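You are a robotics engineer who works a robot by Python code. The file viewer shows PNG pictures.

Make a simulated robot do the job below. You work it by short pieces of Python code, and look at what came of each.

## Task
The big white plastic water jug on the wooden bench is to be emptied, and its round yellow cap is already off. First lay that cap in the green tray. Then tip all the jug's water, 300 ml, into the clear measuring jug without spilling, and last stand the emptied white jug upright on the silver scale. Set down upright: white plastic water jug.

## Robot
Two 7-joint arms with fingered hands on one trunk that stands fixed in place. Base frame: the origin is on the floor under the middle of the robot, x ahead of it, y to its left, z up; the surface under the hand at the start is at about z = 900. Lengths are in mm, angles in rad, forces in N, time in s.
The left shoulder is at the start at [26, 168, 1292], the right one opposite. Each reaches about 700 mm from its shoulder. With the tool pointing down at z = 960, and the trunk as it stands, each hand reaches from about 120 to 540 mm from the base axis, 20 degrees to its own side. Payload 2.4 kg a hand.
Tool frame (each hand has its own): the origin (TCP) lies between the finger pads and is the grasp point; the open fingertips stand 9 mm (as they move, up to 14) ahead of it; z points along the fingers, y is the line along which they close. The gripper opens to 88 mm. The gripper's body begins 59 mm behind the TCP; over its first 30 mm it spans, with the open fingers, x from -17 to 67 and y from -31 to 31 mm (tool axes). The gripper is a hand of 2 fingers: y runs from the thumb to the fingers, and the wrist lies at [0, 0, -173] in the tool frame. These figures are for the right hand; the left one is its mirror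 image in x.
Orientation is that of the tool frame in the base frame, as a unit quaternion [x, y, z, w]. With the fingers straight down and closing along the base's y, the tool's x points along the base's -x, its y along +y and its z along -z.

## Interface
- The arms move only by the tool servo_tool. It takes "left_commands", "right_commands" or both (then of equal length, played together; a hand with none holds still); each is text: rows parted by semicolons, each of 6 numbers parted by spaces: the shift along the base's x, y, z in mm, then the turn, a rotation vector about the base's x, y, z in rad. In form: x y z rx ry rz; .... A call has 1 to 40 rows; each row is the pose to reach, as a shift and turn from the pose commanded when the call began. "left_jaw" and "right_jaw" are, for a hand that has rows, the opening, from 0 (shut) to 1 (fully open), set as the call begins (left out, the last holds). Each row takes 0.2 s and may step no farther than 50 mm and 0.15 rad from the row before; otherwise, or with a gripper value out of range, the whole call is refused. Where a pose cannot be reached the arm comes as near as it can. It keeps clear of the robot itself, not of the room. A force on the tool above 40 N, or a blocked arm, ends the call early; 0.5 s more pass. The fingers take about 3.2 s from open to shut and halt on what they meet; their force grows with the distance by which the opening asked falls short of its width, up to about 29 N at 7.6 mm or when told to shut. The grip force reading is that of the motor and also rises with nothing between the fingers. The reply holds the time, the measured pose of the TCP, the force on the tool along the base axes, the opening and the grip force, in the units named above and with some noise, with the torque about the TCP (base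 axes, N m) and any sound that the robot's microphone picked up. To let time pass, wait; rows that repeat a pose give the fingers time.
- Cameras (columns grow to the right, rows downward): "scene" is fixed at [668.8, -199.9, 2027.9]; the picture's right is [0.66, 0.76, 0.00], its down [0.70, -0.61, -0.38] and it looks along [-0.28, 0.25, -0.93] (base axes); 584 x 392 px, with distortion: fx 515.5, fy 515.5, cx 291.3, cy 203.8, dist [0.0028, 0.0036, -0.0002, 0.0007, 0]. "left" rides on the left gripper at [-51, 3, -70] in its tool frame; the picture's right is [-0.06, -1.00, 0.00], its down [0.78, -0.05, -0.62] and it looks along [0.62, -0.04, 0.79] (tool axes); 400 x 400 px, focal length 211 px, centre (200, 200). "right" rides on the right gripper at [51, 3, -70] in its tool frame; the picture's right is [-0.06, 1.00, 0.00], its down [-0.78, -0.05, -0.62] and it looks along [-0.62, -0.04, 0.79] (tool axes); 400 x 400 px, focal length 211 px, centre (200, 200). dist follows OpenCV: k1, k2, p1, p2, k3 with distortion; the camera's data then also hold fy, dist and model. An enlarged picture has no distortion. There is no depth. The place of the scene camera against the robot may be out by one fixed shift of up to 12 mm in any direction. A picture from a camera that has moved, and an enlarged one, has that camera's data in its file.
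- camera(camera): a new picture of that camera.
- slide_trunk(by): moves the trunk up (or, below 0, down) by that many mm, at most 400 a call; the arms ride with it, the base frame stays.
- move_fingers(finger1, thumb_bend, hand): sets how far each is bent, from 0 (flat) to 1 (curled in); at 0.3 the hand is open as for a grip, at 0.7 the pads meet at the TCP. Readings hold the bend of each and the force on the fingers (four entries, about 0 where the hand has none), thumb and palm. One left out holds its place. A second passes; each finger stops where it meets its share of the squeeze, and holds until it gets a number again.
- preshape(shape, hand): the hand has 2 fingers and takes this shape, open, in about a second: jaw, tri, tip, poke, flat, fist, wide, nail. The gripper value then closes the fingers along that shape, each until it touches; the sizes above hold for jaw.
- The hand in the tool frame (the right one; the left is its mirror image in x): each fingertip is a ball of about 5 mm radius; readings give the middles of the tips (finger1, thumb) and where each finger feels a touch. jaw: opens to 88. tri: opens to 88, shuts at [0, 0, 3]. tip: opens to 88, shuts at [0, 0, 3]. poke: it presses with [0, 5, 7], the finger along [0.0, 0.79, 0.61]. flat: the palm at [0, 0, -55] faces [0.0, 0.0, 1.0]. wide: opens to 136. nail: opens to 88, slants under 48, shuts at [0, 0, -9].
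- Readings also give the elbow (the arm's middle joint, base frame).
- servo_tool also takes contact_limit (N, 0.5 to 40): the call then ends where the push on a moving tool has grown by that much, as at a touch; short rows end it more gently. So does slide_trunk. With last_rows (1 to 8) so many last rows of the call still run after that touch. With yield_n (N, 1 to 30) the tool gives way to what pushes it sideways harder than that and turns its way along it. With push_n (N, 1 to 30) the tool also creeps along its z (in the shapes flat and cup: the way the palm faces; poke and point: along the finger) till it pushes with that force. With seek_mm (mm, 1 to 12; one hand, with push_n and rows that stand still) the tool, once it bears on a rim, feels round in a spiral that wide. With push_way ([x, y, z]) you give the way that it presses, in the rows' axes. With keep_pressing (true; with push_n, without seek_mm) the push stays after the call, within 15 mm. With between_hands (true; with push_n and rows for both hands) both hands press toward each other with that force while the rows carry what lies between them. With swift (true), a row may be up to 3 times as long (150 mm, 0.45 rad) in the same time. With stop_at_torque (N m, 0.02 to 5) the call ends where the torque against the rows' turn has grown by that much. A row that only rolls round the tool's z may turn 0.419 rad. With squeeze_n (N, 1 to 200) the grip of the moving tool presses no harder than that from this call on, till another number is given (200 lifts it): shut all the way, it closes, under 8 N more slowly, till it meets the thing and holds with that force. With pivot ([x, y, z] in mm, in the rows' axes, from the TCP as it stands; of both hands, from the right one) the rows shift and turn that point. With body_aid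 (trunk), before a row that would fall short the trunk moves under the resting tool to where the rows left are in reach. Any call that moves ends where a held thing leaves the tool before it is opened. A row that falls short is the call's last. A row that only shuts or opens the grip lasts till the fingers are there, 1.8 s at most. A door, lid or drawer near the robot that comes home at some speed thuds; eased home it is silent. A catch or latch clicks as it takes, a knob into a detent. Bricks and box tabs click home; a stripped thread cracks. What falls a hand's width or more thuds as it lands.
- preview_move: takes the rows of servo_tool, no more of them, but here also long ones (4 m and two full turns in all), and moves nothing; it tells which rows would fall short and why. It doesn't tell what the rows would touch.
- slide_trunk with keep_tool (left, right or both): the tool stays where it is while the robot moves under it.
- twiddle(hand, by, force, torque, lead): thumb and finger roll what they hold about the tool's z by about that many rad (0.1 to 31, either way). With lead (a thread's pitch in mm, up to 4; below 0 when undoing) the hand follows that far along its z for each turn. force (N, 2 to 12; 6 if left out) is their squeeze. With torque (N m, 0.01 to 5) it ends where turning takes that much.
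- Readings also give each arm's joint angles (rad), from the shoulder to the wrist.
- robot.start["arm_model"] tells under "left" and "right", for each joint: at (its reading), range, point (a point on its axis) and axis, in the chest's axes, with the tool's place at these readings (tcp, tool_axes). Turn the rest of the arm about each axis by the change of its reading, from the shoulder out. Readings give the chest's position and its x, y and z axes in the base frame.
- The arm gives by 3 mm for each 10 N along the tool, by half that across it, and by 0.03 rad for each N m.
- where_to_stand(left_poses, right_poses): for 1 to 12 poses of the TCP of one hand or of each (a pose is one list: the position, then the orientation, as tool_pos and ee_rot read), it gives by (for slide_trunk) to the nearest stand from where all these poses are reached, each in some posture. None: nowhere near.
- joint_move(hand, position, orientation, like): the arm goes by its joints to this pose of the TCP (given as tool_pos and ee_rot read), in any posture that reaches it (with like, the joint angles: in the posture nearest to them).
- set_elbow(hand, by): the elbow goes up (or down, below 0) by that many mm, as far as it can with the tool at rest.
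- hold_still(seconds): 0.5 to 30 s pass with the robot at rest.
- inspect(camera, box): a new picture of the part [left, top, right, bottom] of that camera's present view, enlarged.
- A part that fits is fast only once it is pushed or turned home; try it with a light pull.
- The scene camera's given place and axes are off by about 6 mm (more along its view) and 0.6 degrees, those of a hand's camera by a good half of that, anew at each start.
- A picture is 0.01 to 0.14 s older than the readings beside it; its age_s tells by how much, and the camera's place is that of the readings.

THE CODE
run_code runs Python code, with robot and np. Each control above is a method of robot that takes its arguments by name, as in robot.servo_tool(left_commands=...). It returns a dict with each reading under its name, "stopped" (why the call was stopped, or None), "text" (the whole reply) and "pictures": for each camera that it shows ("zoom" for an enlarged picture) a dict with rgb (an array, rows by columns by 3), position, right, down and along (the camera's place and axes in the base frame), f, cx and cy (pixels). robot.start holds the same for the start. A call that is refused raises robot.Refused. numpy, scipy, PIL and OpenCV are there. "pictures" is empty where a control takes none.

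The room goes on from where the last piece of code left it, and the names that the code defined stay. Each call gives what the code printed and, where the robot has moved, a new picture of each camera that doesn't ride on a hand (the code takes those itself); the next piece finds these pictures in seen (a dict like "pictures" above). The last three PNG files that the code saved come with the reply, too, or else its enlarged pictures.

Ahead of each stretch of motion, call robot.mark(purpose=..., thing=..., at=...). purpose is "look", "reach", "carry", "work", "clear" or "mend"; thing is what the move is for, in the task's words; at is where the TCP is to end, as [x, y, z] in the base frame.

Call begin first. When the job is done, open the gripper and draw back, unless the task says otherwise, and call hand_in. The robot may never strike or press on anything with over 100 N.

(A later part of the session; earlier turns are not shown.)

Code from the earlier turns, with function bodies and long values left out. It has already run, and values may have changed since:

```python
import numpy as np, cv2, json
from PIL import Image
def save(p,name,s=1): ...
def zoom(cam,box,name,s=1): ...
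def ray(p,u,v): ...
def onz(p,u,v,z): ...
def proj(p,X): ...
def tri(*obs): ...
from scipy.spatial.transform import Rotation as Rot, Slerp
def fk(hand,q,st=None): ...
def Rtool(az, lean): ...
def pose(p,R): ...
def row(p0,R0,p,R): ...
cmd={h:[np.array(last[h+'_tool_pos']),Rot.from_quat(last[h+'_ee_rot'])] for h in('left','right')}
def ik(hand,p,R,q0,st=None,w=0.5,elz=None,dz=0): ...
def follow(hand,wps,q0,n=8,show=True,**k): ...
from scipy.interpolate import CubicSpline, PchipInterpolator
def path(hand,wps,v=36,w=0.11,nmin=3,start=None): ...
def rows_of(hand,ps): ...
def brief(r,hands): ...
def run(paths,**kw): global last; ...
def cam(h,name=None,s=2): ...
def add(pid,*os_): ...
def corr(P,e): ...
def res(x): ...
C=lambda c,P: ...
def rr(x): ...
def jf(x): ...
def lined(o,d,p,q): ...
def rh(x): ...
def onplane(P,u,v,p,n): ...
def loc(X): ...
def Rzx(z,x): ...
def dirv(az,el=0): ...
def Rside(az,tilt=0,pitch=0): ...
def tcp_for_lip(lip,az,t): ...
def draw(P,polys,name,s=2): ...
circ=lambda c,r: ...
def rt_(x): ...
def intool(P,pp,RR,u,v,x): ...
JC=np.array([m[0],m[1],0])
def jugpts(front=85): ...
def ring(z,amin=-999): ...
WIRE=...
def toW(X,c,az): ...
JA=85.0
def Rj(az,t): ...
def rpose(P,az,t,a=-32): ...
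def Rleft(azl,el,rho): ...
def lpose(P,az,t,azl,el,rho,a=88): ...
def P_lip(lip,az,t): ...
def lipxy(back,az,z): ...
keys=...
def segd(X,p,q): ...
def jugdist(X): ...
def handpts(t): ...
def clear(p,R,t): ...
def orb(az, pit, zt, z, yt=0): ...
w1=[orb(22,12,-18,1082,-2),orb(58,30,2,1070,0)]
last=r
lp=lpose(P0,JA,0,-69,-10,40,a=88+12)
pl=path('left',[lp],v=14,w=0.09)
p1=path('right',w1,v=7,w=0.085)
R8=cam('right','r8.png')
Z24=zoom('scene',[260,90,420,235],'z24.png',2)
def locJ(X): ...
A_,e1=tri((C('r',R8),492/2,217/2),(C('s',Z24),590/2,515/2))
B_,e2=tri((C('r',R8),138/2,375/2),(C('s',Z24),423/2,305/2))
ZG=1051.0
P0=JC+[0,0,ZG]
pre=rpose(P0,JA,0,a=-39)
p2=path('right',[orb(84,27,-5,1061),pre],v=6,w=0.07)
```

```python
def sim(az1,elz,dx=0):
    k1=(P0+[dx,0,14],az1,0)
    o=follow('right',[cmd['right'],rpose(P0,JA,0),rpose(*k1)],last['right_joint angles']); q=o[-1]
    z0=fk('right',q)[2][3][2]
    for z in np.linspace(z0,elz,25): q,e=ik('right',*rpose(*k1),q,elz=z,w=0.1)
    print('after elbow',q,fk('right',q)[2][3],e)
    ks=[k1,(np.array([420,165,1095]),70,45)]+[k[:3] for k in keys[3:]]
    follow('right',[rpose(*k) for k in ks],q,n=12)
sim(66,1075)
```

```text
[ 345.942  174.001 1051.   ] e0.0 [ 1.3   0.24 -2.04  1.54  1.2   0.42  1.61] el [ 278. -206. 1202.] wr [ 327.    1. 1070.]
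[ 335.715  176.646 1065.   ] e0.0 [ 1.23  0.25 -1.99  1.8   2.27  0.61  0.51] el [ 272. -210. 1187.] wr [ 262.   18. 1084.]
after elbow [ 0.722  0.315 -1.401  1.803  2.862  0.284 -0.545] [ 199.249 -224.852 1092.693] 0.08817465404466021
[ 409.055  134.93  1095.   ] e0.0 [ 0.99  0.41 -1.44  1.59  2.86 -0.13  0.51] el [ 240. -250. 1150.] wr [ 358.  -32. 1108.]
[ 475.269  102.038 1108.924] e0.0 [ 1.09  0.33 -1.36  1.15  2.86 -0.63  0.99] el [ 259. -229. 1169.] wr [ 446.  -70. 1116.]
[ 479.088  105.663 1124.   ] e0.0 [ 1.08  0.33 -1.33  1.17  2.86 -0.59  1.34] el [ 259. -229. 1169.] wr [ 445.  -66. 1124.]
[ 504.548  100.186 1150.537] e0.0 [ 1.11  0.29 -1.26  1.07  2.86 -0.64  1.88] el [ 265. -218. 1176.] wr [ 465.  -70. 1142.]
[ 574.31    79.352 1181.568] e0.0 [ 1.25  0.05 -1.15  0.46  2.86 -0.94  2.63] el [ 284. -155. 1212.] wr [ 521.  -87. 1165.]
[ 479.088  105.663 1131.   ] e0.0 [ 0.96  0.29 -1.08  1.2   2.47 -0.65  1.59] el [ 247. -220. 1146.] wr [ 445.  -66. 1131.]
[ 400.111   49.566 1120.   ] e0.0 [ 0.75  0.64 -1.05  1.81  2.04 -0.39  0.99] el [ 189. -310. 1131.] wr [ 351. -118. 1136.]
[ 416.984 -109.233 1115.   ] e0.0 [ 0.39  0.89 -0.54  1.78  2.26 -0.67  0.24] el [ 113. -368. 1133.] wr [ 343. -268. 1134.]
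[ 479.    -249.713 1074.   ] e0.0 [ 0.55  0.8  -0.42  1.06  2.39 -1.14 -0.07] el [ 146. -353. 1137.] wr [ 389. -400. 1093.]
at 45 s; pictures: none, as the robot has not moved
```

```python
for az1 in (72,75,77,79):
    k1=(P0+[0,0,14],az1,0)
    q=follow('right',[cmd['right'],rpose(P0,JA,0),rpose(*k1)],last['right_joint angles'],show=False)[-1]
    print(az1,q.round(2)); z0=fk('right',q)[2][3][2]
    for i,z in enumerate(np.linspace(z0,1060,36)):
        q,e=ik('right',*rpose(*k1),q,elz=z,w=0.3)
        if i%5==0: print('   ',q.round(2),fk('right',q)[2][3].round(),round(e,2))
    ks=[k1,(np.array([420,165,1095]),75,45)]+[k[:3] for k in keys[3:7]]
    follow('right',[rpose(*k) for k in ks],q,n=12)
```

```text
72 [ 1.2   0.29 -1.92  1.75  2.08  0.43  0.65]
    [ 1.2   0.29 -1.92  1.75  2.08  0.43  0.65] [ 267. -220. 1182.] 0.0
    [ 1.11  0.32 -1.81  1.75  2.13  0.35  0.53] [ 257. -226. 1165.] 0.0
    [ 1.02  0.33 -1.71  1.75  2.22  0.27  0.36] [ 246. -230. 1147.] 0.0
    [ 0.93  0.34 -1.59  1.75  2.42  0.2   0.08] [ 233. -231. 1130.] 0.0
    [ 0.83  0.34 -1.48  1.75  2.83  0.15 -0.42] [ 218. -231. 1113.] 0.0
    [ 0.83  0.34 -1.47  1.75  2.86  0.15 -0.45] [ 217. -231. 1112.] 0.08
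    [ 0.83  0.34 -1.47  1.75  2.86  0.15 -0.45] [ 217. -230. 1111.] 0.16
    [ 0.83  0.34 -1.47  1.75  2.86  0.15 -0.45] [ 217. -230. 1111.] 0.24
[ 411.718  134.09  1095.   ] e0.0 [ 1.03  0.4  -1.46  1.51  2.86 -0.27  0.53] el [ 246. -247. 1157.] wr [ 375.  -37. 1108.]
[ 475.269  102.038 1108.924] e0.0 [ 1.09  0.33 -1.36  1.15  2.86 -0.63  0.99] el [ 259. -229. 1169.] wr [ 446.  -70. 1116.]
[ 479.088  105.663 1124.   ] e0.0 [ 1.08  0.33 -1.33  1.17  2.86 -0.59  1.34] el [ 259. -229. 1169.] wr [ 445.  -66. 1124.]
[ 504.548  100.186 1150.537] e0.0 [ 1.11  0.29 -1.26  1.07  2.86 -0.64  1.88] el [ 265. -218. 1176.] wr [ 465.  -70. 1142.]
[ 574.31    79.352 1181.568] e0.0 [ 1.25  0.05 -1.15  0.46  2.86 -0.94  2.63] el [ 284. -155. 1212.] wr [ 521.  -87. 1165.]
75 [ 1.16  0.31 -1.86  1.72  1.93  0.32  0.76]
    [ 1.16  0.31 -1.86  1.72  1.93  0.32  0.76] [ 263. -225. 1175.] 0.0
    [ 1.08  0.33 -1.75  1.72  1.98  0.24  0.65] [ 253. -229. 1158.] 0.0
    [ 0.99  0.34 -1.65  1.72  2.1   0.16  0.45] [ 242. -231. 1142.] 0.0
    [ 0.91  0.34 -1.54  1.72  2.5   0.09 -0.02] [ 229. -232. 1126.] 0.0
    [ 0.87  0.34 -1.5   1.72  2.86  0.08 -0.42] [ 224. -232. 1120.] 0.05
    [ 0.87  0.34 -1.5   1.72  2.86  0.08 -0.42] [ 224. -232. 1119.] 0.12
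    [ 0.87  0.34 -1.5   1.72  2.86  0.08 -0.42] [ 224. -232. 1119.] 0.19
    [ 0.87  0.34 -1.5   1.72  2.86  0.08 -0.42] [ 224. -231. 1119.] 0.27
[ 411.718  134.09  1095.   ] e0.0 [ 1.03  0.4  -1.46  1.51  2.86 -0.27  0.53] el [ 246. -247. 1157.] wr [ 375.  -37. 1108.]
[ 475.269  102.038 1108.924] e0.0 [ 1.09  0.33 -1.36  1.15  2.86 -0.63  0.99] el [ 259. -229. 1169.] wr [ 446.  -70. 1116.]
[ 479.088  105.663 1124.   ] e0.0 [ 1.08  0.33 -1.33  1.17  2.86 -0.59  1.34] el [ 259. -229. 1169.] wr [ 445.  -66. 1124.]
[ 504.548  100.186 1150.537] e0.0 [ 1.11  0.29 -1.26  1.07  2.86 -0.64  1.88] el [ 265. -218. 1176.] wr [ 465.  -70. 1142.]
[ 574.31    79.352 1181.568] e0.0 [ 1.25  0.05 -1.15  0.46  2.86 -0.94  2.63] el [ 284. -155. 1212.] wr [ 521.  -87. 1165.]
77 [ 1.12  0.32 -1.79  1.7   1.78  0.24  0.88]
    [ 1.12  0.32 -1.79  1.7   1.78  0.24  0.88] [ 258. -228. 1167.] 0.0
    [ 1.04  0.34 -1.7   1.7   1.8   0.16  0.79] [ 248. -231. 1152.] 0.0
    [ 0.96  0.34 -1.6   1.7   1.93  0.08  0.59] [ 237. -232. 1136.] 0.0
    [ 0.9   0.34 -1.52  1.7   2.77  0.03 -0.3 ] [ 228. -232. 1125.] 0.02
    [ 0.89  0.34 -1.51  1.7   2.86  0.03 -0.4 ] [ 228. -232. 1124.] 0.08
    [ 0.89  0.34 -1.51  1.7   2.86  0.03 -0.4 ] [ 228. -232. 1124.] 0.15
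    [ 0.89  0.34 -1.51  1.7   2.86  0.03 -0.4 ] [ 228. -232. 1124.] 0.21
    [ 0.89  0.34 -1.51  1.7   2.86  0.03 -0.4 ] [ 228. -232. 1124.] 0.28
[ 411.718  134.09  1095.   ] e0.0 [ 1.03  0.4  -1.46  1.51  2.86 -0.27  0.53] el [ 246. -247. 1157.] wr [ 375.  -37. 1108.]
[ 475.269  102.038 1108.924] e0.0 [ 1.09  0.33 -1.36  1.15  2.86 -0.63  0.99] el [ 259. -229. 1169.] wr [ 446.  -70. 1116.]
[ 479.088  105.663 1124.   ] e0.0 [ 1.08  0.33 -1.33  1.17  2.86 -0.59  1.34] el [ 259. -229. 1169.] wr [ 445.  -66. 1124.]
[ 504.548  100.186 1150.537] e0.0 [ 1.11  0.29 -1.26  1.07  2.86 -0.64  1.88] el [ 265. -218. 1176.] wr [ 465.  -70. 1142.]
[ 574.31    79.352 1181.568] e0.0 [ 1.25  0.05 -1.15  0.46  2.86 -0.94  2.63] el [ 284. -155. 1212.] wr [ 521.  -87. 1165.]
79 [ 1.1   0.33 -1.75  1.67  1.51  0.18  1.13]
    [ 1.1   0.33 -1.75  1.67  1.51  0.18  1.13] [ 255. -229. 1163.] 0.0
    [ 1.02  0.34 -1.66  1.67  1.38  0.1   1.2 ] [ 246. -231. 1148.] 0.0
    [ 0.95  0.34 -1.57  1.67  0.86  0.04  1.65] [ 236. -232. 1135.] 0.01
    [ 0.91  0.34 -1.52  1.67 -0.52  0.03  3.  ] [ 231. -231. 1127.] 0.04
    [ 0.91  0.34 -1.52  1.67 -0.53  0.03  3.  ] [ 230. -231. 1127.] 0.11
    [ 0.91  0.34 -1.51  1.67 -0.53  0.03  3.  ] [ 230. -231. 1127.] 0.18
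    [ 0.91  0.34 -1.51  1.67 -0.53  0.03  3.  ] [ 230. -231. 1127.] 0.25
    [ 0.91  0.34 -1.51  1.67 -0.53  0.03  3.  ] [ 230. -231. 1127.] 0.32
[ 411.718  134.09  1095.   ] e0.0 [ 1.22  0.39 -1.73  1.51  0.55  0.3   3.  ] el [ 265. -246. 1193.] wr [ 375.  -37. 1108.]
[ 475.269  102.038 1108.924] e30.2 [ 1.7   0.13 -2.55  1.36  1.57  0.92  3.  ] el [ 296. -187. 1300.] wr [ 412.  -65. 1113.]
[ 479.088  105.663 1124.   ] e52.3 [ 1.5   0.37 -2.04  1.54  1.57  0.48  3.  ] el [ 284. -242. 1257.] wr [ 386.  -49. 1133.]
[ 504.548  100.186 1150.537] e0.0 [ 0.92  0.18 -0.85  1.07  2.28 -0.77  2.17] el [ 248. -196. 1140.] wr [ 465.  -70. 1142.]
[ 574.31    79.352 1181.568] e0.0 [ 1.19  0.01 -0.83  0.46  2.5  -0.97  2.72] el [ 281. -149. 1204.] wr [ 521.  -87. 1165.]
at 45 s; pictures: none, as the robot has not moved
```

```python
LOFF=np.array([0.8,0,4.0])
def hold(P,az,t,azl,el,rho,aR,aL):
    l=lpose(P,az,t,azl,el,rho,a=aL); return rpose(P,az,t,a=aR),(l[0]+LOFF,l[1])
def short(r):
    print('t',r.get('clock'),'stopped',r['stopped'])
    for h in('right','left'): print(h,{k:r.get(h+'_'+k) for k in('tool_pos','contact_force','mean force','torque','finger forces','fingertips','touch','joint angles','elbow')})
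    ex=[l for l in r['text'].split('\n') if not l.startswith(('left_','right_','clock','chest','trunk travel','left joints','right joints'))]
    if ex: print(ex)
brief=lambda r,h: short(r)
rp,lp=hold(P0,JA,0,-69,-10,41,-31,86.5)
robot.mark(purpose='reach',thing='white plastic water jug',at=[346,175,1051])
r=run({'right':path('right',[rp],v=3),'left':path('left',[lp],v=5)})
```

```text
t 47.1 stopped None
right {'tool_pos': [345.9, 173.6, 1052.4], 'contact_force': [-0.1, -4.4, 3.2], 'mean force': None, 'torque': [0.03, 0.02, 0.0], 'finger forces': [3.1, 0.1, 0.0, 0.0, 2.4, 0.0], 'fingertips': [[-0.2, 44.6, 2.7], [0.1, -43.9, 2.8]], 'touch': [[-0.6, 48.9, 7.7], [-3.5, -47.3, 8.2]], 'joint angles': [1.29, 0.246, -2.023, 1.557, 1.213, 0.407, 1.592], 'elbow': [281.3, -207.5, 1200.4]}
left {'tool_pos': [353.3, 296.5, 1056.0], 'contact_force': [0.2, 3.0, -1.2], 'mean force': None, 'torque': [0.01, -0.02, -0.03], 'finger forces': [0.1, 0.0, 0.0, 0.1, 3.3, 0.0], 'fingertips': [[0.0, 8.3, -22.0], [0.3, 2.6, 1.9]], 'touch': [None, [2.3, 0.2, 6.2]], 'joint angles': [0.576, 1.346, -1.121, 1.365, -0.04, 1.164, -2.983], 'elbow': [81.8, 426.8, 1228.9]}
at 47 s; pictures: scene
```

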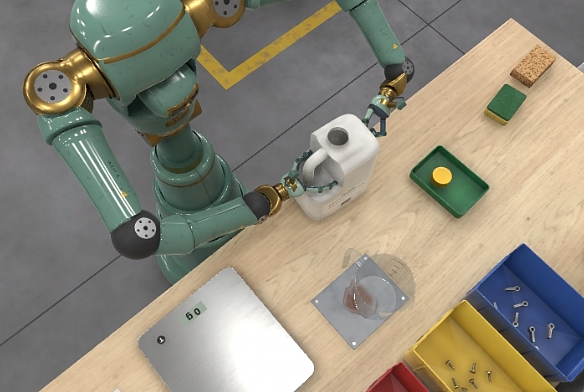

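```python
robot.mark(purpose='work',thing='white plastic water jug',at=[346,180,1051])
rp,lp=hold(P0,JA,0,-69,-10,41,-26.5,80.5)
r=run({'right':path('right',[rp],v=3),'left':path('left',[lp],v=5)})
R10=cam('right','r10.png'); L12=cam('left','l12.png'); Z25=zoom('scene',[270,100,410,230],'z25.png',2)
draw(C('s',Z25),[(toW(WIRE,JC,JA),(255,0,0))],'z25.png')
```

```text
t 48.6 stopped None
right {'tool_pos': [345.9, 173.1, 1051.7], 'contact_force': [-1.6, -16.8, 2.8], 'mean force': None, 'torque': [0.06, 0.07, 0.03], 'finger forces': [8.3, 0.0, 0.0, 0.1, 9.0, 0.0], 'fingertips': [[-0.2, 44.6, 2.7], [0.0, -45.8, 3.4]], 'touch': [[1.3, 47.6, 8.8], [0.6, -49.0, 7.4]], 'joint angles': [1.293, 0.239, -2.026, 1.546, 1.21, 0.407, 1.606], 'elbow': [280.2, -207.6, 1200.0]}
left {'tool_pos': [352.1, 294.8, 1057.0], 'contact_force': [0.7, 15.0, 4.8], 'mean force': None, 'torque': [0.06, 0.0, 0.02], 'finger forces': [0.0, 0.0, 0.1, 0.0, 14.4, 0.0], 'fingertips': [[0.0, 8.3, -22.0], [-0.1, 3.1, 1.4]], 'touch': [None, [2.6, 1.0, 5.2]], 'joint angles': [0.569, 1.354, -1.119, 1.381, -0.033, 1.152, -2.991], 'elbow': [77.9, 427.6, 1227.8]}
z25.png {'f': 1553.3, 'cx': 145.3, 'cy': 312.5} (391, 584, 3)
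at 49 s; pictures: scene, r10.png, l12.png, z25.png
```

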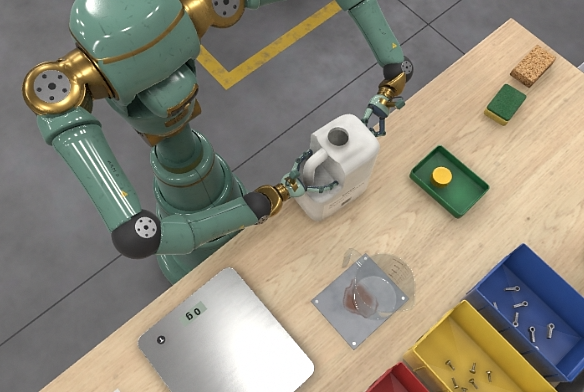

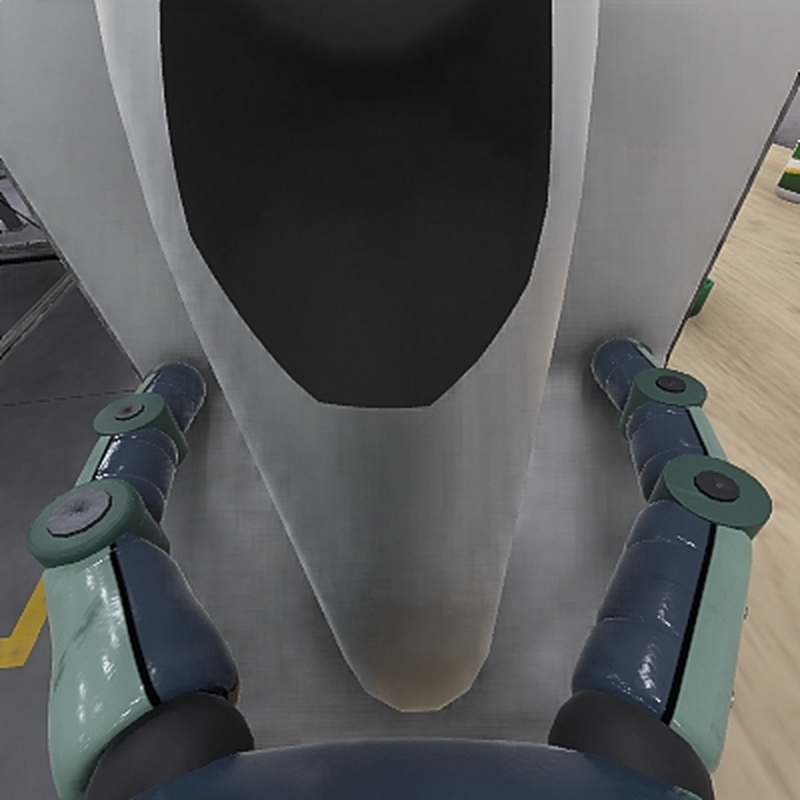

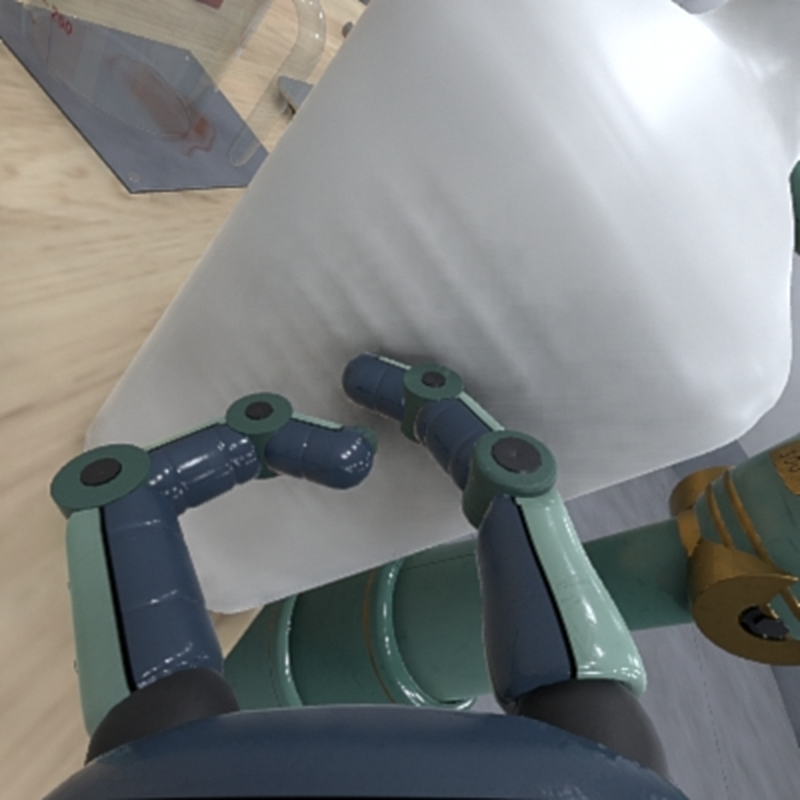

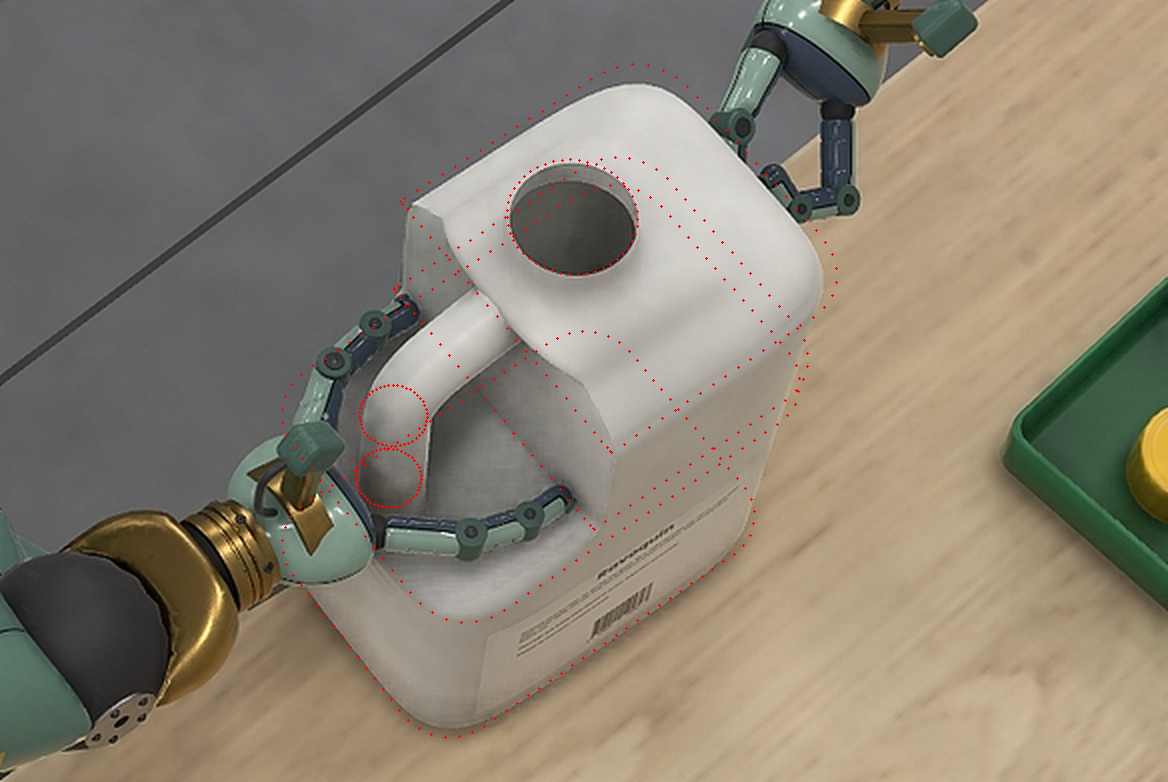

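```python
# state: Px,Py,Pz,az,tilt,azl,el,rho,aR,aL
ST=np.r_[P0,JA,0,-69,-10,41,-26.5,80.5]
def splan(states,ns,ease=3.0):
    S=np.array([ST]+[np.array(s_,float) for s_ in states]); t=np.r_[0,np.cumsum(ns)]; f=PchipInterpolator(t,S); n=int(t[-1])
    k=np.arange(n)+0.5; sp=np.minimum(1,np.minimum(k,n-k)/ease); u=np.minimum(np.cumsum(sp)/sp.sum()*t[-1],t[-1])
    return f(u)
def sposes(SS):
    hs=[hold(s_[:3],*s_[3:]) for s_ in SS]; return {'right':[h[0] for h in hs],'left':[h[1] for h in hs]}
def sprev(SS):
    ps=sposes(SS); return robot.preview_move(right_commands=rows_of('right',ps['right']),left_commands=rows_of('left',ps['left']))['text'].split('\nleft fingertips')[0]
def srun(SS,**kw):
    global ST
    r=run(sposes(SS),**kw)
    if not r['stopped']: ST=SS[-1].copy()
    J=Rj(ST[3],ST[4]); print('squeeze',-J.inv().apply(r['right_contact_force'])[0].round(1),J.inv().apply(r['left_contact_force'])[0].round(1),'sum',np.add(r['right_contact_force'],r['left_contact_force']),'torque a',J.inv().apply(r['right_torque'])[0].round(2),J.inv().apply(r['left_torque'])[0].round(2))
    return r
gp,gR=np.array(last['right_tool_pos']),Rot.from_quat(last['right_ee_rot'])
JC1=JC+[1.0,-0.3,0]; WT=gR.inv().apply(toW(WIRE,JC1,JA)-gp)   # the jug's wire model in the right tool frame
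def jugnow(): return np.array(last['right_tool_pos'])+Rot.from_quat(last['right_ee_rot']).apply(WT)
SS=splan([np.r_[P0+[0,0,0.5],JA,0,-69,-10,41.5,-23.8,77.3],np.r_[P0+[0,0,9],84,0,-69,-10,42,-23.5,77],np.r_[P0+[0,0,16],75,0,-72,-10,44,-23.5,77]],[2,4,6])
print(sprev(SS))
robot.mark(purpose='carry',thing='white plastic water jug',at=[478,110,1110])
r=srun(SS)
R11=cam('right','r11.png'); L13=cam('left','l13.png'); Z26=zoom('scene',[270,100,410,230],'z26.png',2)
draw(C('s',Z26),[(jugnow(),(255,0,0))],'z26.png')
```

```text
every row is in reach
t 51.5 stopped None
right {'tool_pos': [340.2, 174.5, 1065.2], 'contact_force': [-6.3, -24.0, -0.6], 'mean force': None, 'torque': [0.03, 0.0, 0.03], 'finger forces': [11.7, 0.1, 0.0, 0.1, 12.5, 0.0], 'fingertips': [[0.0, 46.8, 3.0], [0.4, -45.0, 3.2]], 'touch': [[2.8, 50.2, 7.5], [3.6, -49.5, 7.2]], 'joint angles': [1.117, 0.321, -1.803, 1.721, 1.963, 0.281, 0.7], 'elbow': [257.1, -228.0, 1167.7]}
left {'tool_pos': [365.6, 293.1, 1070.4], 'contact_force': [5.3, 23.3, -1.5], 'mean force': None, 'torque': [0.05, -0.04, 0.05], 'finger forces': [0.0, 0.0, 0.1, 0.0, 23.9, 0.0], 'fingertips': [[0.0, 8.3, -22.0], [-0.5, 4.9, 0.8]], 'touch': [None, [2.9, 3.7, 4.8]], 'joint angles': [0.649, 1.314, -1.11, 1.335, -0.117, 1.199, -2.85], 'elbow': [90.3, 422.9, 1228.3]}
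squeeze 24.8 23.9 sum [-1.  -0.7 -2.1] torque a 0.01 -0.03
z26.png {'f': 1553.3, 'cx': 145.3, 'cy': 312.5} (391, 584, 3)
at 51 s; pictures: scene, r11.png, l13.png, z26.png
```

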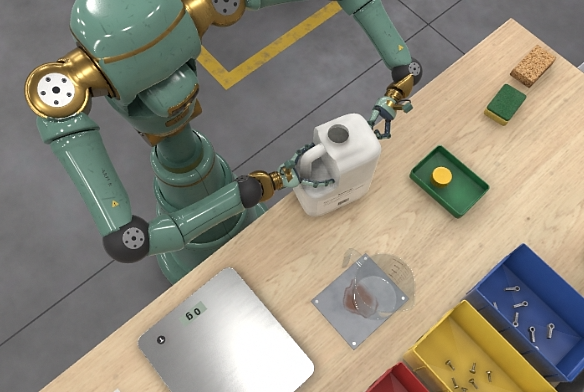

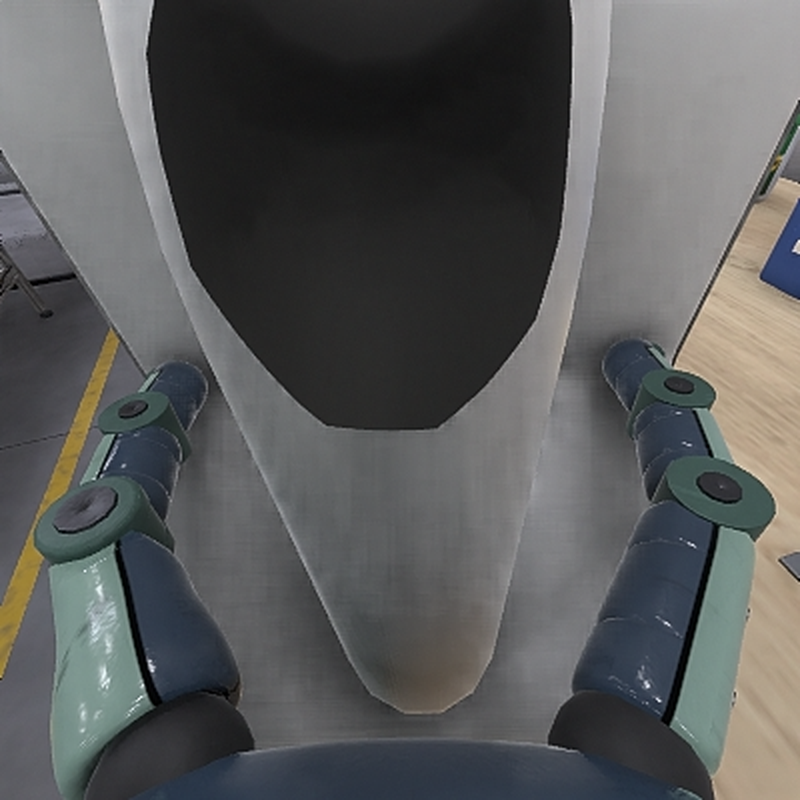

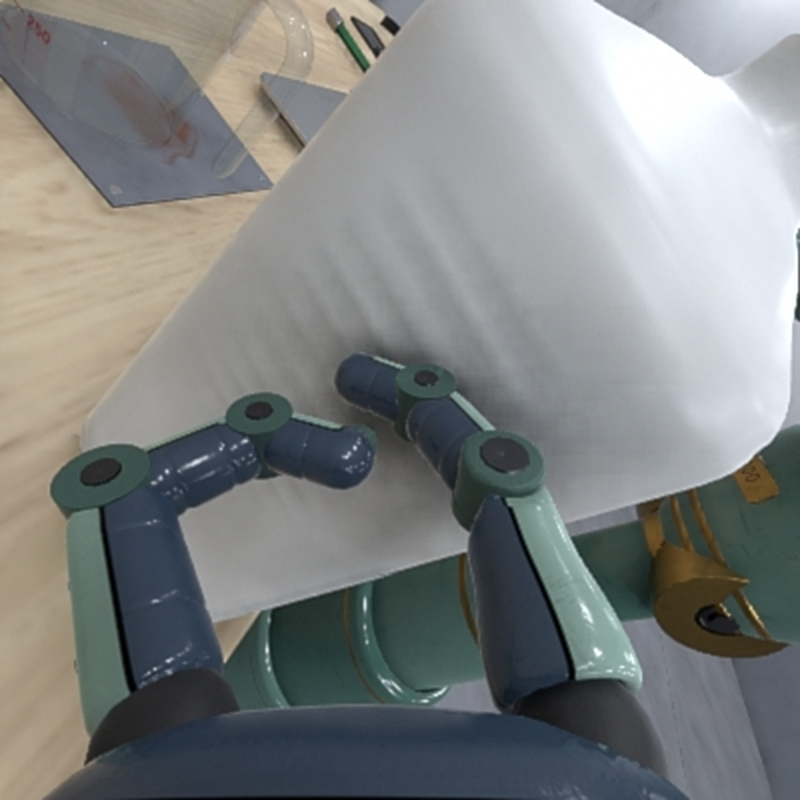

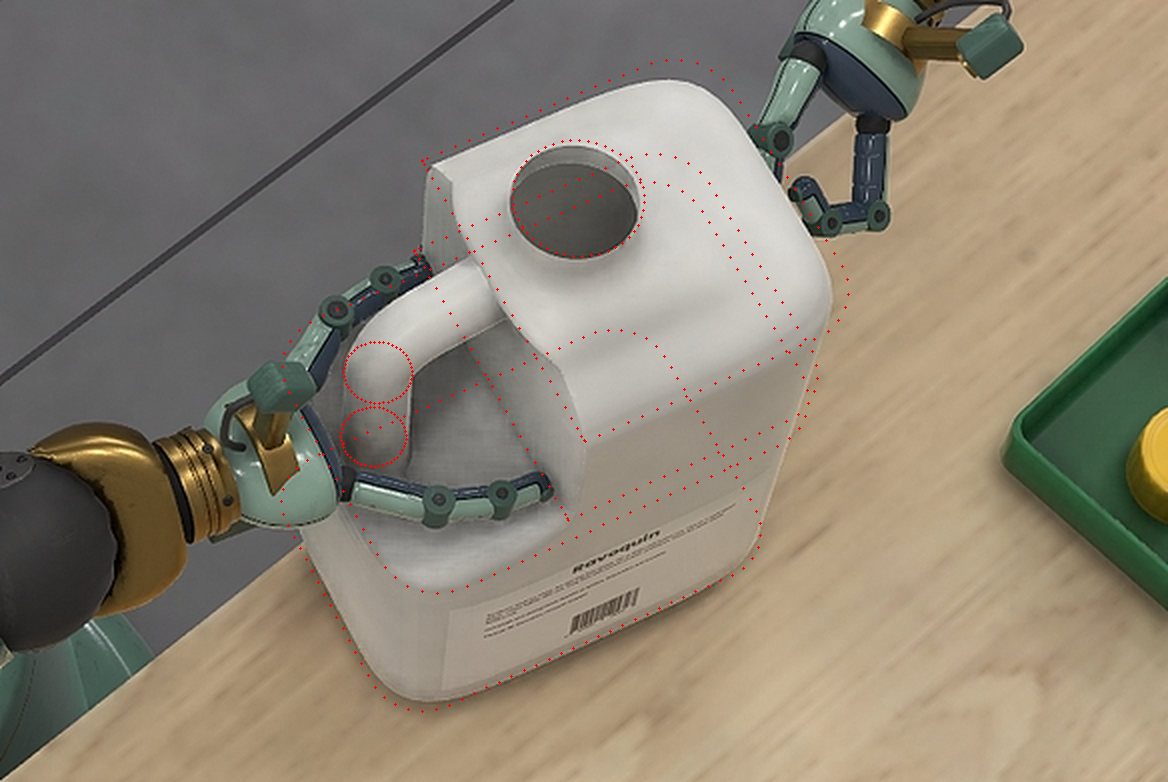

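```python
r=robot.set_elbow(hand='right',by=-50); last=r; short(r)
```

```text
t 52.6 stopped None
right {'tool_pos': [340.6, 174.9, 1065.4], 'contact_force': [-4.7, -22.2, -1.0], 'mean force': None, 'torque': [0.03, 0.05, 0.04], 'finger forces': [10.8, 0.1, 0.0, 0.1, 11.8, 0.0], 'fingertips': [[0.0, 47.0, 3.0], [0.3, -46.6, 1.9]], 'touch': [[2.7, 51.7, 6.3], [3.2, -48.8, 7.5]], 'joint angles': [0.925, 0.34, -1.566, 1.721, 2.393, 0.112, 0.105], 'elbow': [232.1, -230.1, 1129.3]}
left {'tool_pos': [367.6, 291.5, 1070.9], 'contact_force': [6.4, 22.8, -0.5], 'mean force': None, 'torque': [0.12, -0.05, 0.02], 'finger forces': [0.0, 0.0, 0.0, 0.1, 23.1, 0.1], 'fingertips': [[0.0, 8.3, -22.0], [0.5, 6.2, 0.0]], 'touch': [None, [2.8, 2.9, 5.3]], 'joint angles': [0.654, 1.314, -1.11, 1.339, -0.12, 1.194, -2.84], 'elbow': [90.3, 422.9, 1228.3]}
at 53 s; pictures: scene
```

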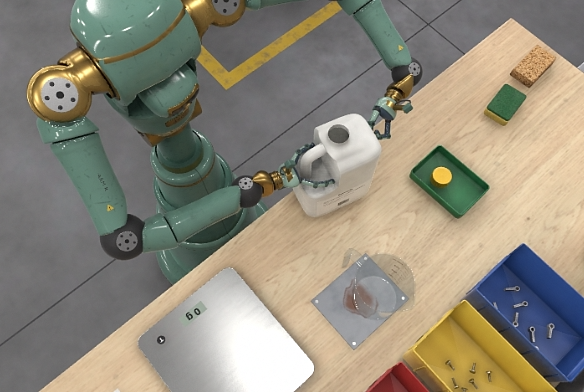

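```python
R12=cam('right'); L14=cam('left')
Image.fromarray(np.vstack([np.hstack([R11['rgb'],R12['rgb']]),np.hstack([L13['rgb'],L14['rgb']])]).astype(np.uint8)).resize((1200,1200)).save('cmp.png')
def S_(P,az,t,azl,el,rho,aR=-23.5,aL=77): return np.r_[P,az,t,azl,el,rho,aR,aL]
K=[S_([372,196,1080],75,12,-71,-10,46),S_([425,168,1100],75,52,-68,-10,94),
   S_(P_lip(lipxy(27,75,1125),75,72),75,72,-65,-10,116),S_(P_lip(lipxy(22,74,1105),74,90),74,90,-62,-10,125),
   S_(P_lip(lipxy(20,73,1082),73,120),73,120,-58,-10,120),S_(P_lip(lipxy(20,72,1076),72,165),72,165,-53,-8,112)]
def qsim(SS,every=4):
    ps=sposes(SS)
    for h in('right','left'):
        q=np.array(last[h+'_joint angles'])
        for i,(p,R) in enumerate(ps[h]):
            q,e=ik(h,p,R,q)
            if i%every==every-1 or e>1: print(h,round(SS[i][4]),q.round(2),'e%.1f'%e,fk(h,q)[2][3].round())
SS=splan(K,[6,10,5,5,6,8]); qsim(SS,3); print(sprev(SS))
```

```text
right 2 [ 0.95  0.32 -1.56  1.69  2.42  0.09  0.13] e0.0 [ 238. -226. 1133.]
right 9 [ 0.96  0.33 -1.53  1.67  2.49  0.03  0.2 ] e0.0 [ 240. -229. 1138.]
right 19 [ 0.98  0.34 -1.49  1.63  2.58 -0.05  0.29] e0.0 [ 242. -231. 1142.]
right 32 [ 1.    0.35 -1.47  1.57  2.7  -0.14  0.42] e0.0 [ 245. -233. 1147.]
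right 46 [ 1.03  0.35 -1.46  1.5   2.83 -0.24  0.57] e0.0 [ 250. -234. 1155.]
right 59 [ 1.06  0.35 -1.42  1.35  2.86 -0.41  0.8 ] e0.0 [ 255. -233. 1163.]
right 72 [ 1.09  0.31 -1.36  1.15  2.86 -0.59  1.03] e0.0 [ 262. -223. 1170.]
right 84 [ 1.09  0.3  -1.34  1.14  2.86 -0.6   1.23] e0.0 [ 262. -221. 1170.]
right 97 [ 1.09  0.29 -1.31  1.13  2.86 -0.6   1.47] e0.0 [ 263. -219. 1172.]
right 114 [ 1.11  0.27 -1.27  1.07  2.86 -0.64  1.76] e0.0 [ 267. -212. 1176.]
right 131 [ 1.13  0.22 -1.23  0.96  2.86 -0.69  2.07] e0.0 [ 272. -202. 1182.]
right 149 [ 1.18  0.15 -1.19  0.75  2.86 -0.79  2.37] e0.0 [ 279. -181. 1194.]
right 164 [ 1.26 -0.   -1.14  0.38  2.86 -0.97  2.59] e0.0 [ 285. -140. 1216.]
left 2 [ 0.67  1.29 -1.11  1.36 -0.14  1.17 -2.81] e0.0 [  95.  423. 1223.]
left 9 [ 0.71  1.27 -1.11  1.36 -0.16  1.15 -2.75] e0.0 [ 101.  420. 1221.]
left 19 [ 0.76  1.24 -1.12  1.35 -0.18  1.12 -2.61] e0.0 [ 109.  417. 1219.]
left 32 [ 0.84  1.21 -1.17  1.33 -0.18  1.09 -2.29] e0.0 [ 119.  414. 1219.]
left 46 [ 0.93  1.17 -1.24  1.31 -0.18  1.05 -1.92] e0.0 [ 133.  408. 1220.]
left 59 [ 1.03  1.08 -1.3   1.24 -0.19  1.   -1.59] e0.0 [ 158.  395. 1218.]
left 72 [ 1.13  0.97 -1.36  1.13 -0.19  0.95 -1.32] e0.0 [ 186.  376. 1219.]
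left 84 [ 1.16  0.98 -1.39  1.16 -0.17  0.9  -1.18] e0.0 [ 185.  378. 1224.]
left 97 [ 1.19  0.98 -1.39  1.18 -0.18  0.85 -1.13] e0.0 [ 186.  379. 1229.]
left 114 [ 1.23  0.96 -1.39  1.17 -0.2   0.81 -1.13] e0.0 [ 194.  375. 1234.]
left 131 [ 1.27  0.9  -1.39  1.1  -0.23  0.78 -1.13] e0.0 [ 207.  364. 1237.]
left 149 [ 1.31  0.79 -1.38  0.96 -0.25  0.79 -1.16] e0.0 [ 228.  343. 1239.]
left 164 [ 1.35  0.66 -1.37  0.76 -0.26  0.83 -1.21] e0.0 [ 250.  315. 1242.]
every row is in reach
at 53 s; pictures: scene, cmp.png
```

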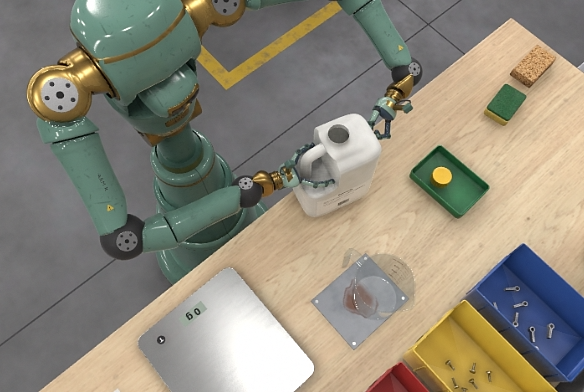

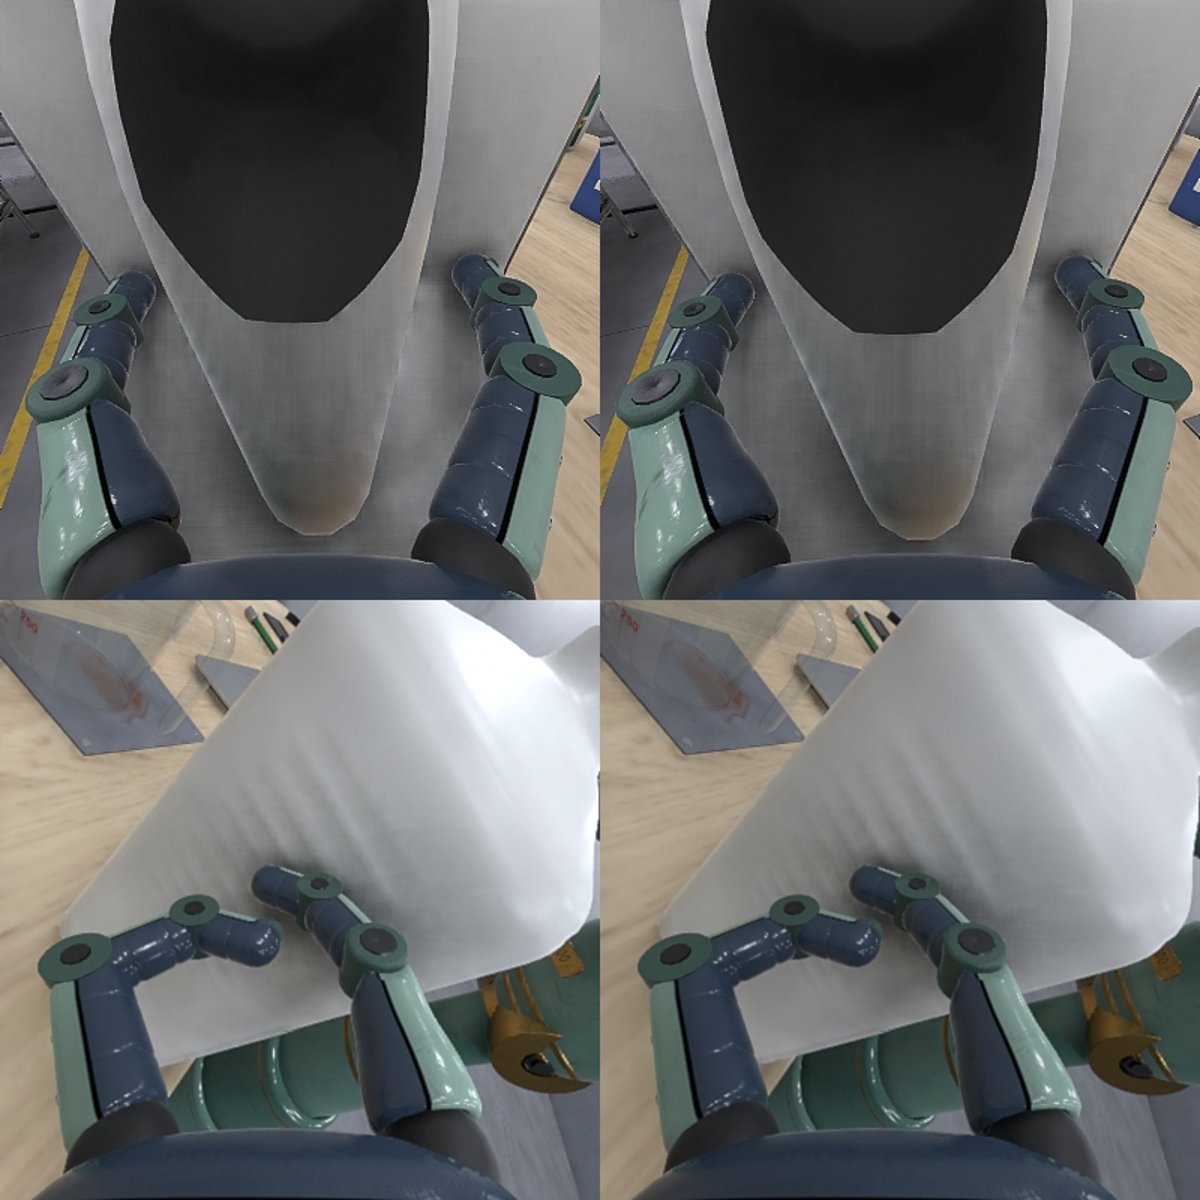

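```python
def tipviews():
    return [robot.inspect(camera=c,box=b)['pictures']['zoom'] for c,b in (('right',[45,150,125,230]),('right',[285,145,365,225]),('left',[150,120,250,220]))]
V1=tipviews()
r=robot.hold_still(seconds=2); last=r; short(r)
V2=tipviews()
Image.fromarray(np.vstack([np.hstack([v['rgb'] for v in V]) for V in (V1,V2)]).astype(np.uint8)).save('cmp.png')
```

```text
t 54.6 stopped None
right {'tool_pos': [340.5, 176.3, 1064.7], 'contact_force': [-5.2, -21.6, -0.5], 'mean force': [-5.29, -21.89, -0.01], 'torque': [0.05, -0.02, 0.05], 'finger forces': [10.9, 0.0, 0.1, 0.0, 12.0, 0.0], 'fingertips': [[-0.2, 50.6, 1.2], [0.5, -46.5, 1.5]], 'touch': [[2.6, 52.9, 5.3], [2.9, -51.6, 6.5]], 'joint angles': [0.925, 0.34, -1.566, 1.721, 2.391, 0.113, 0.105], 'elbow': [232.1, -230.1, 1129.3]}
left {'tool_pos': [367.6, 291.2, 1070.8], 'contact_force': [5.6, 21.6, -1.4], 'mean force': [5.38, 21.85, -0.62], 'torque': [0.06, 0.0, 0.04], 'finger forces': [0.1, 0.0, 0.0, 0.1, 22.2, 0.1], 'fingertips': [[0.0, 8.3, -22.0], [-0.1, 5.7, 0.1]], 'touch': [None, [3.1, 2.2, 5.2]], 'joint angles': [0.654, 1.314, -1.112, 1.34, -0.12, 1.194, -2.838], 'elbow': [90.3, 422.9, 1228.3]}
at 55 s; pictures: scene, cmp.png
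```

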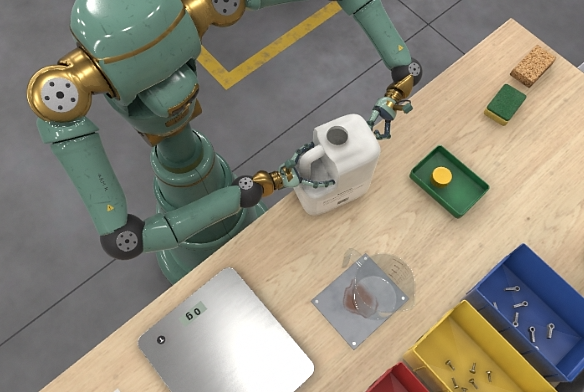

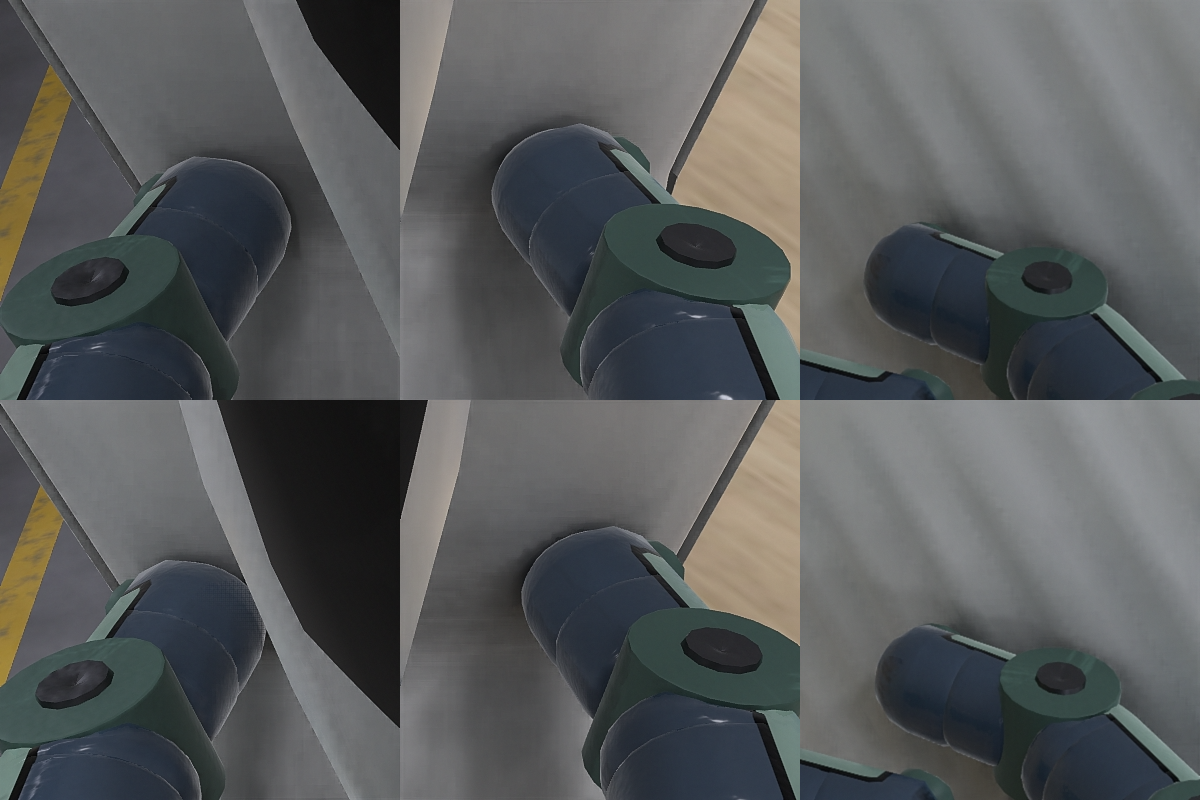

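```python
R13=cam('right'); L15=cam('left')
ims=[np.array(Image.fromarray(P['rgb'].astype(np.uint8)).crop((40,130,380,390)).resize((680,520),Image.LANCZOS)) for P in (R10,R11,R12,R13)]
Image.fromarray(np.vstack([np.hstack(ims[:2]),np.hstack(ims[2:])])).save('cmp.png')
Z27=zoom('scene',[270,100,410,230],'z27.png',2); draw(C('s',Z27),[(jugnow(),(255,0,0))],'z27.png')
Z28=zoom('scene',[150,60,480,330],'z28.png',2)
```

```text
z27.png {'f': 1553.3, 'cx': 145.3, 'cy': 312.5} (391, 584, 3)
z28.png {'f': 747.6, 'cx': 257.8, 'cy': 208.3} (391, 584, 3)
at 55 s; pictures: cmp.png, z27.png, z28.png
```

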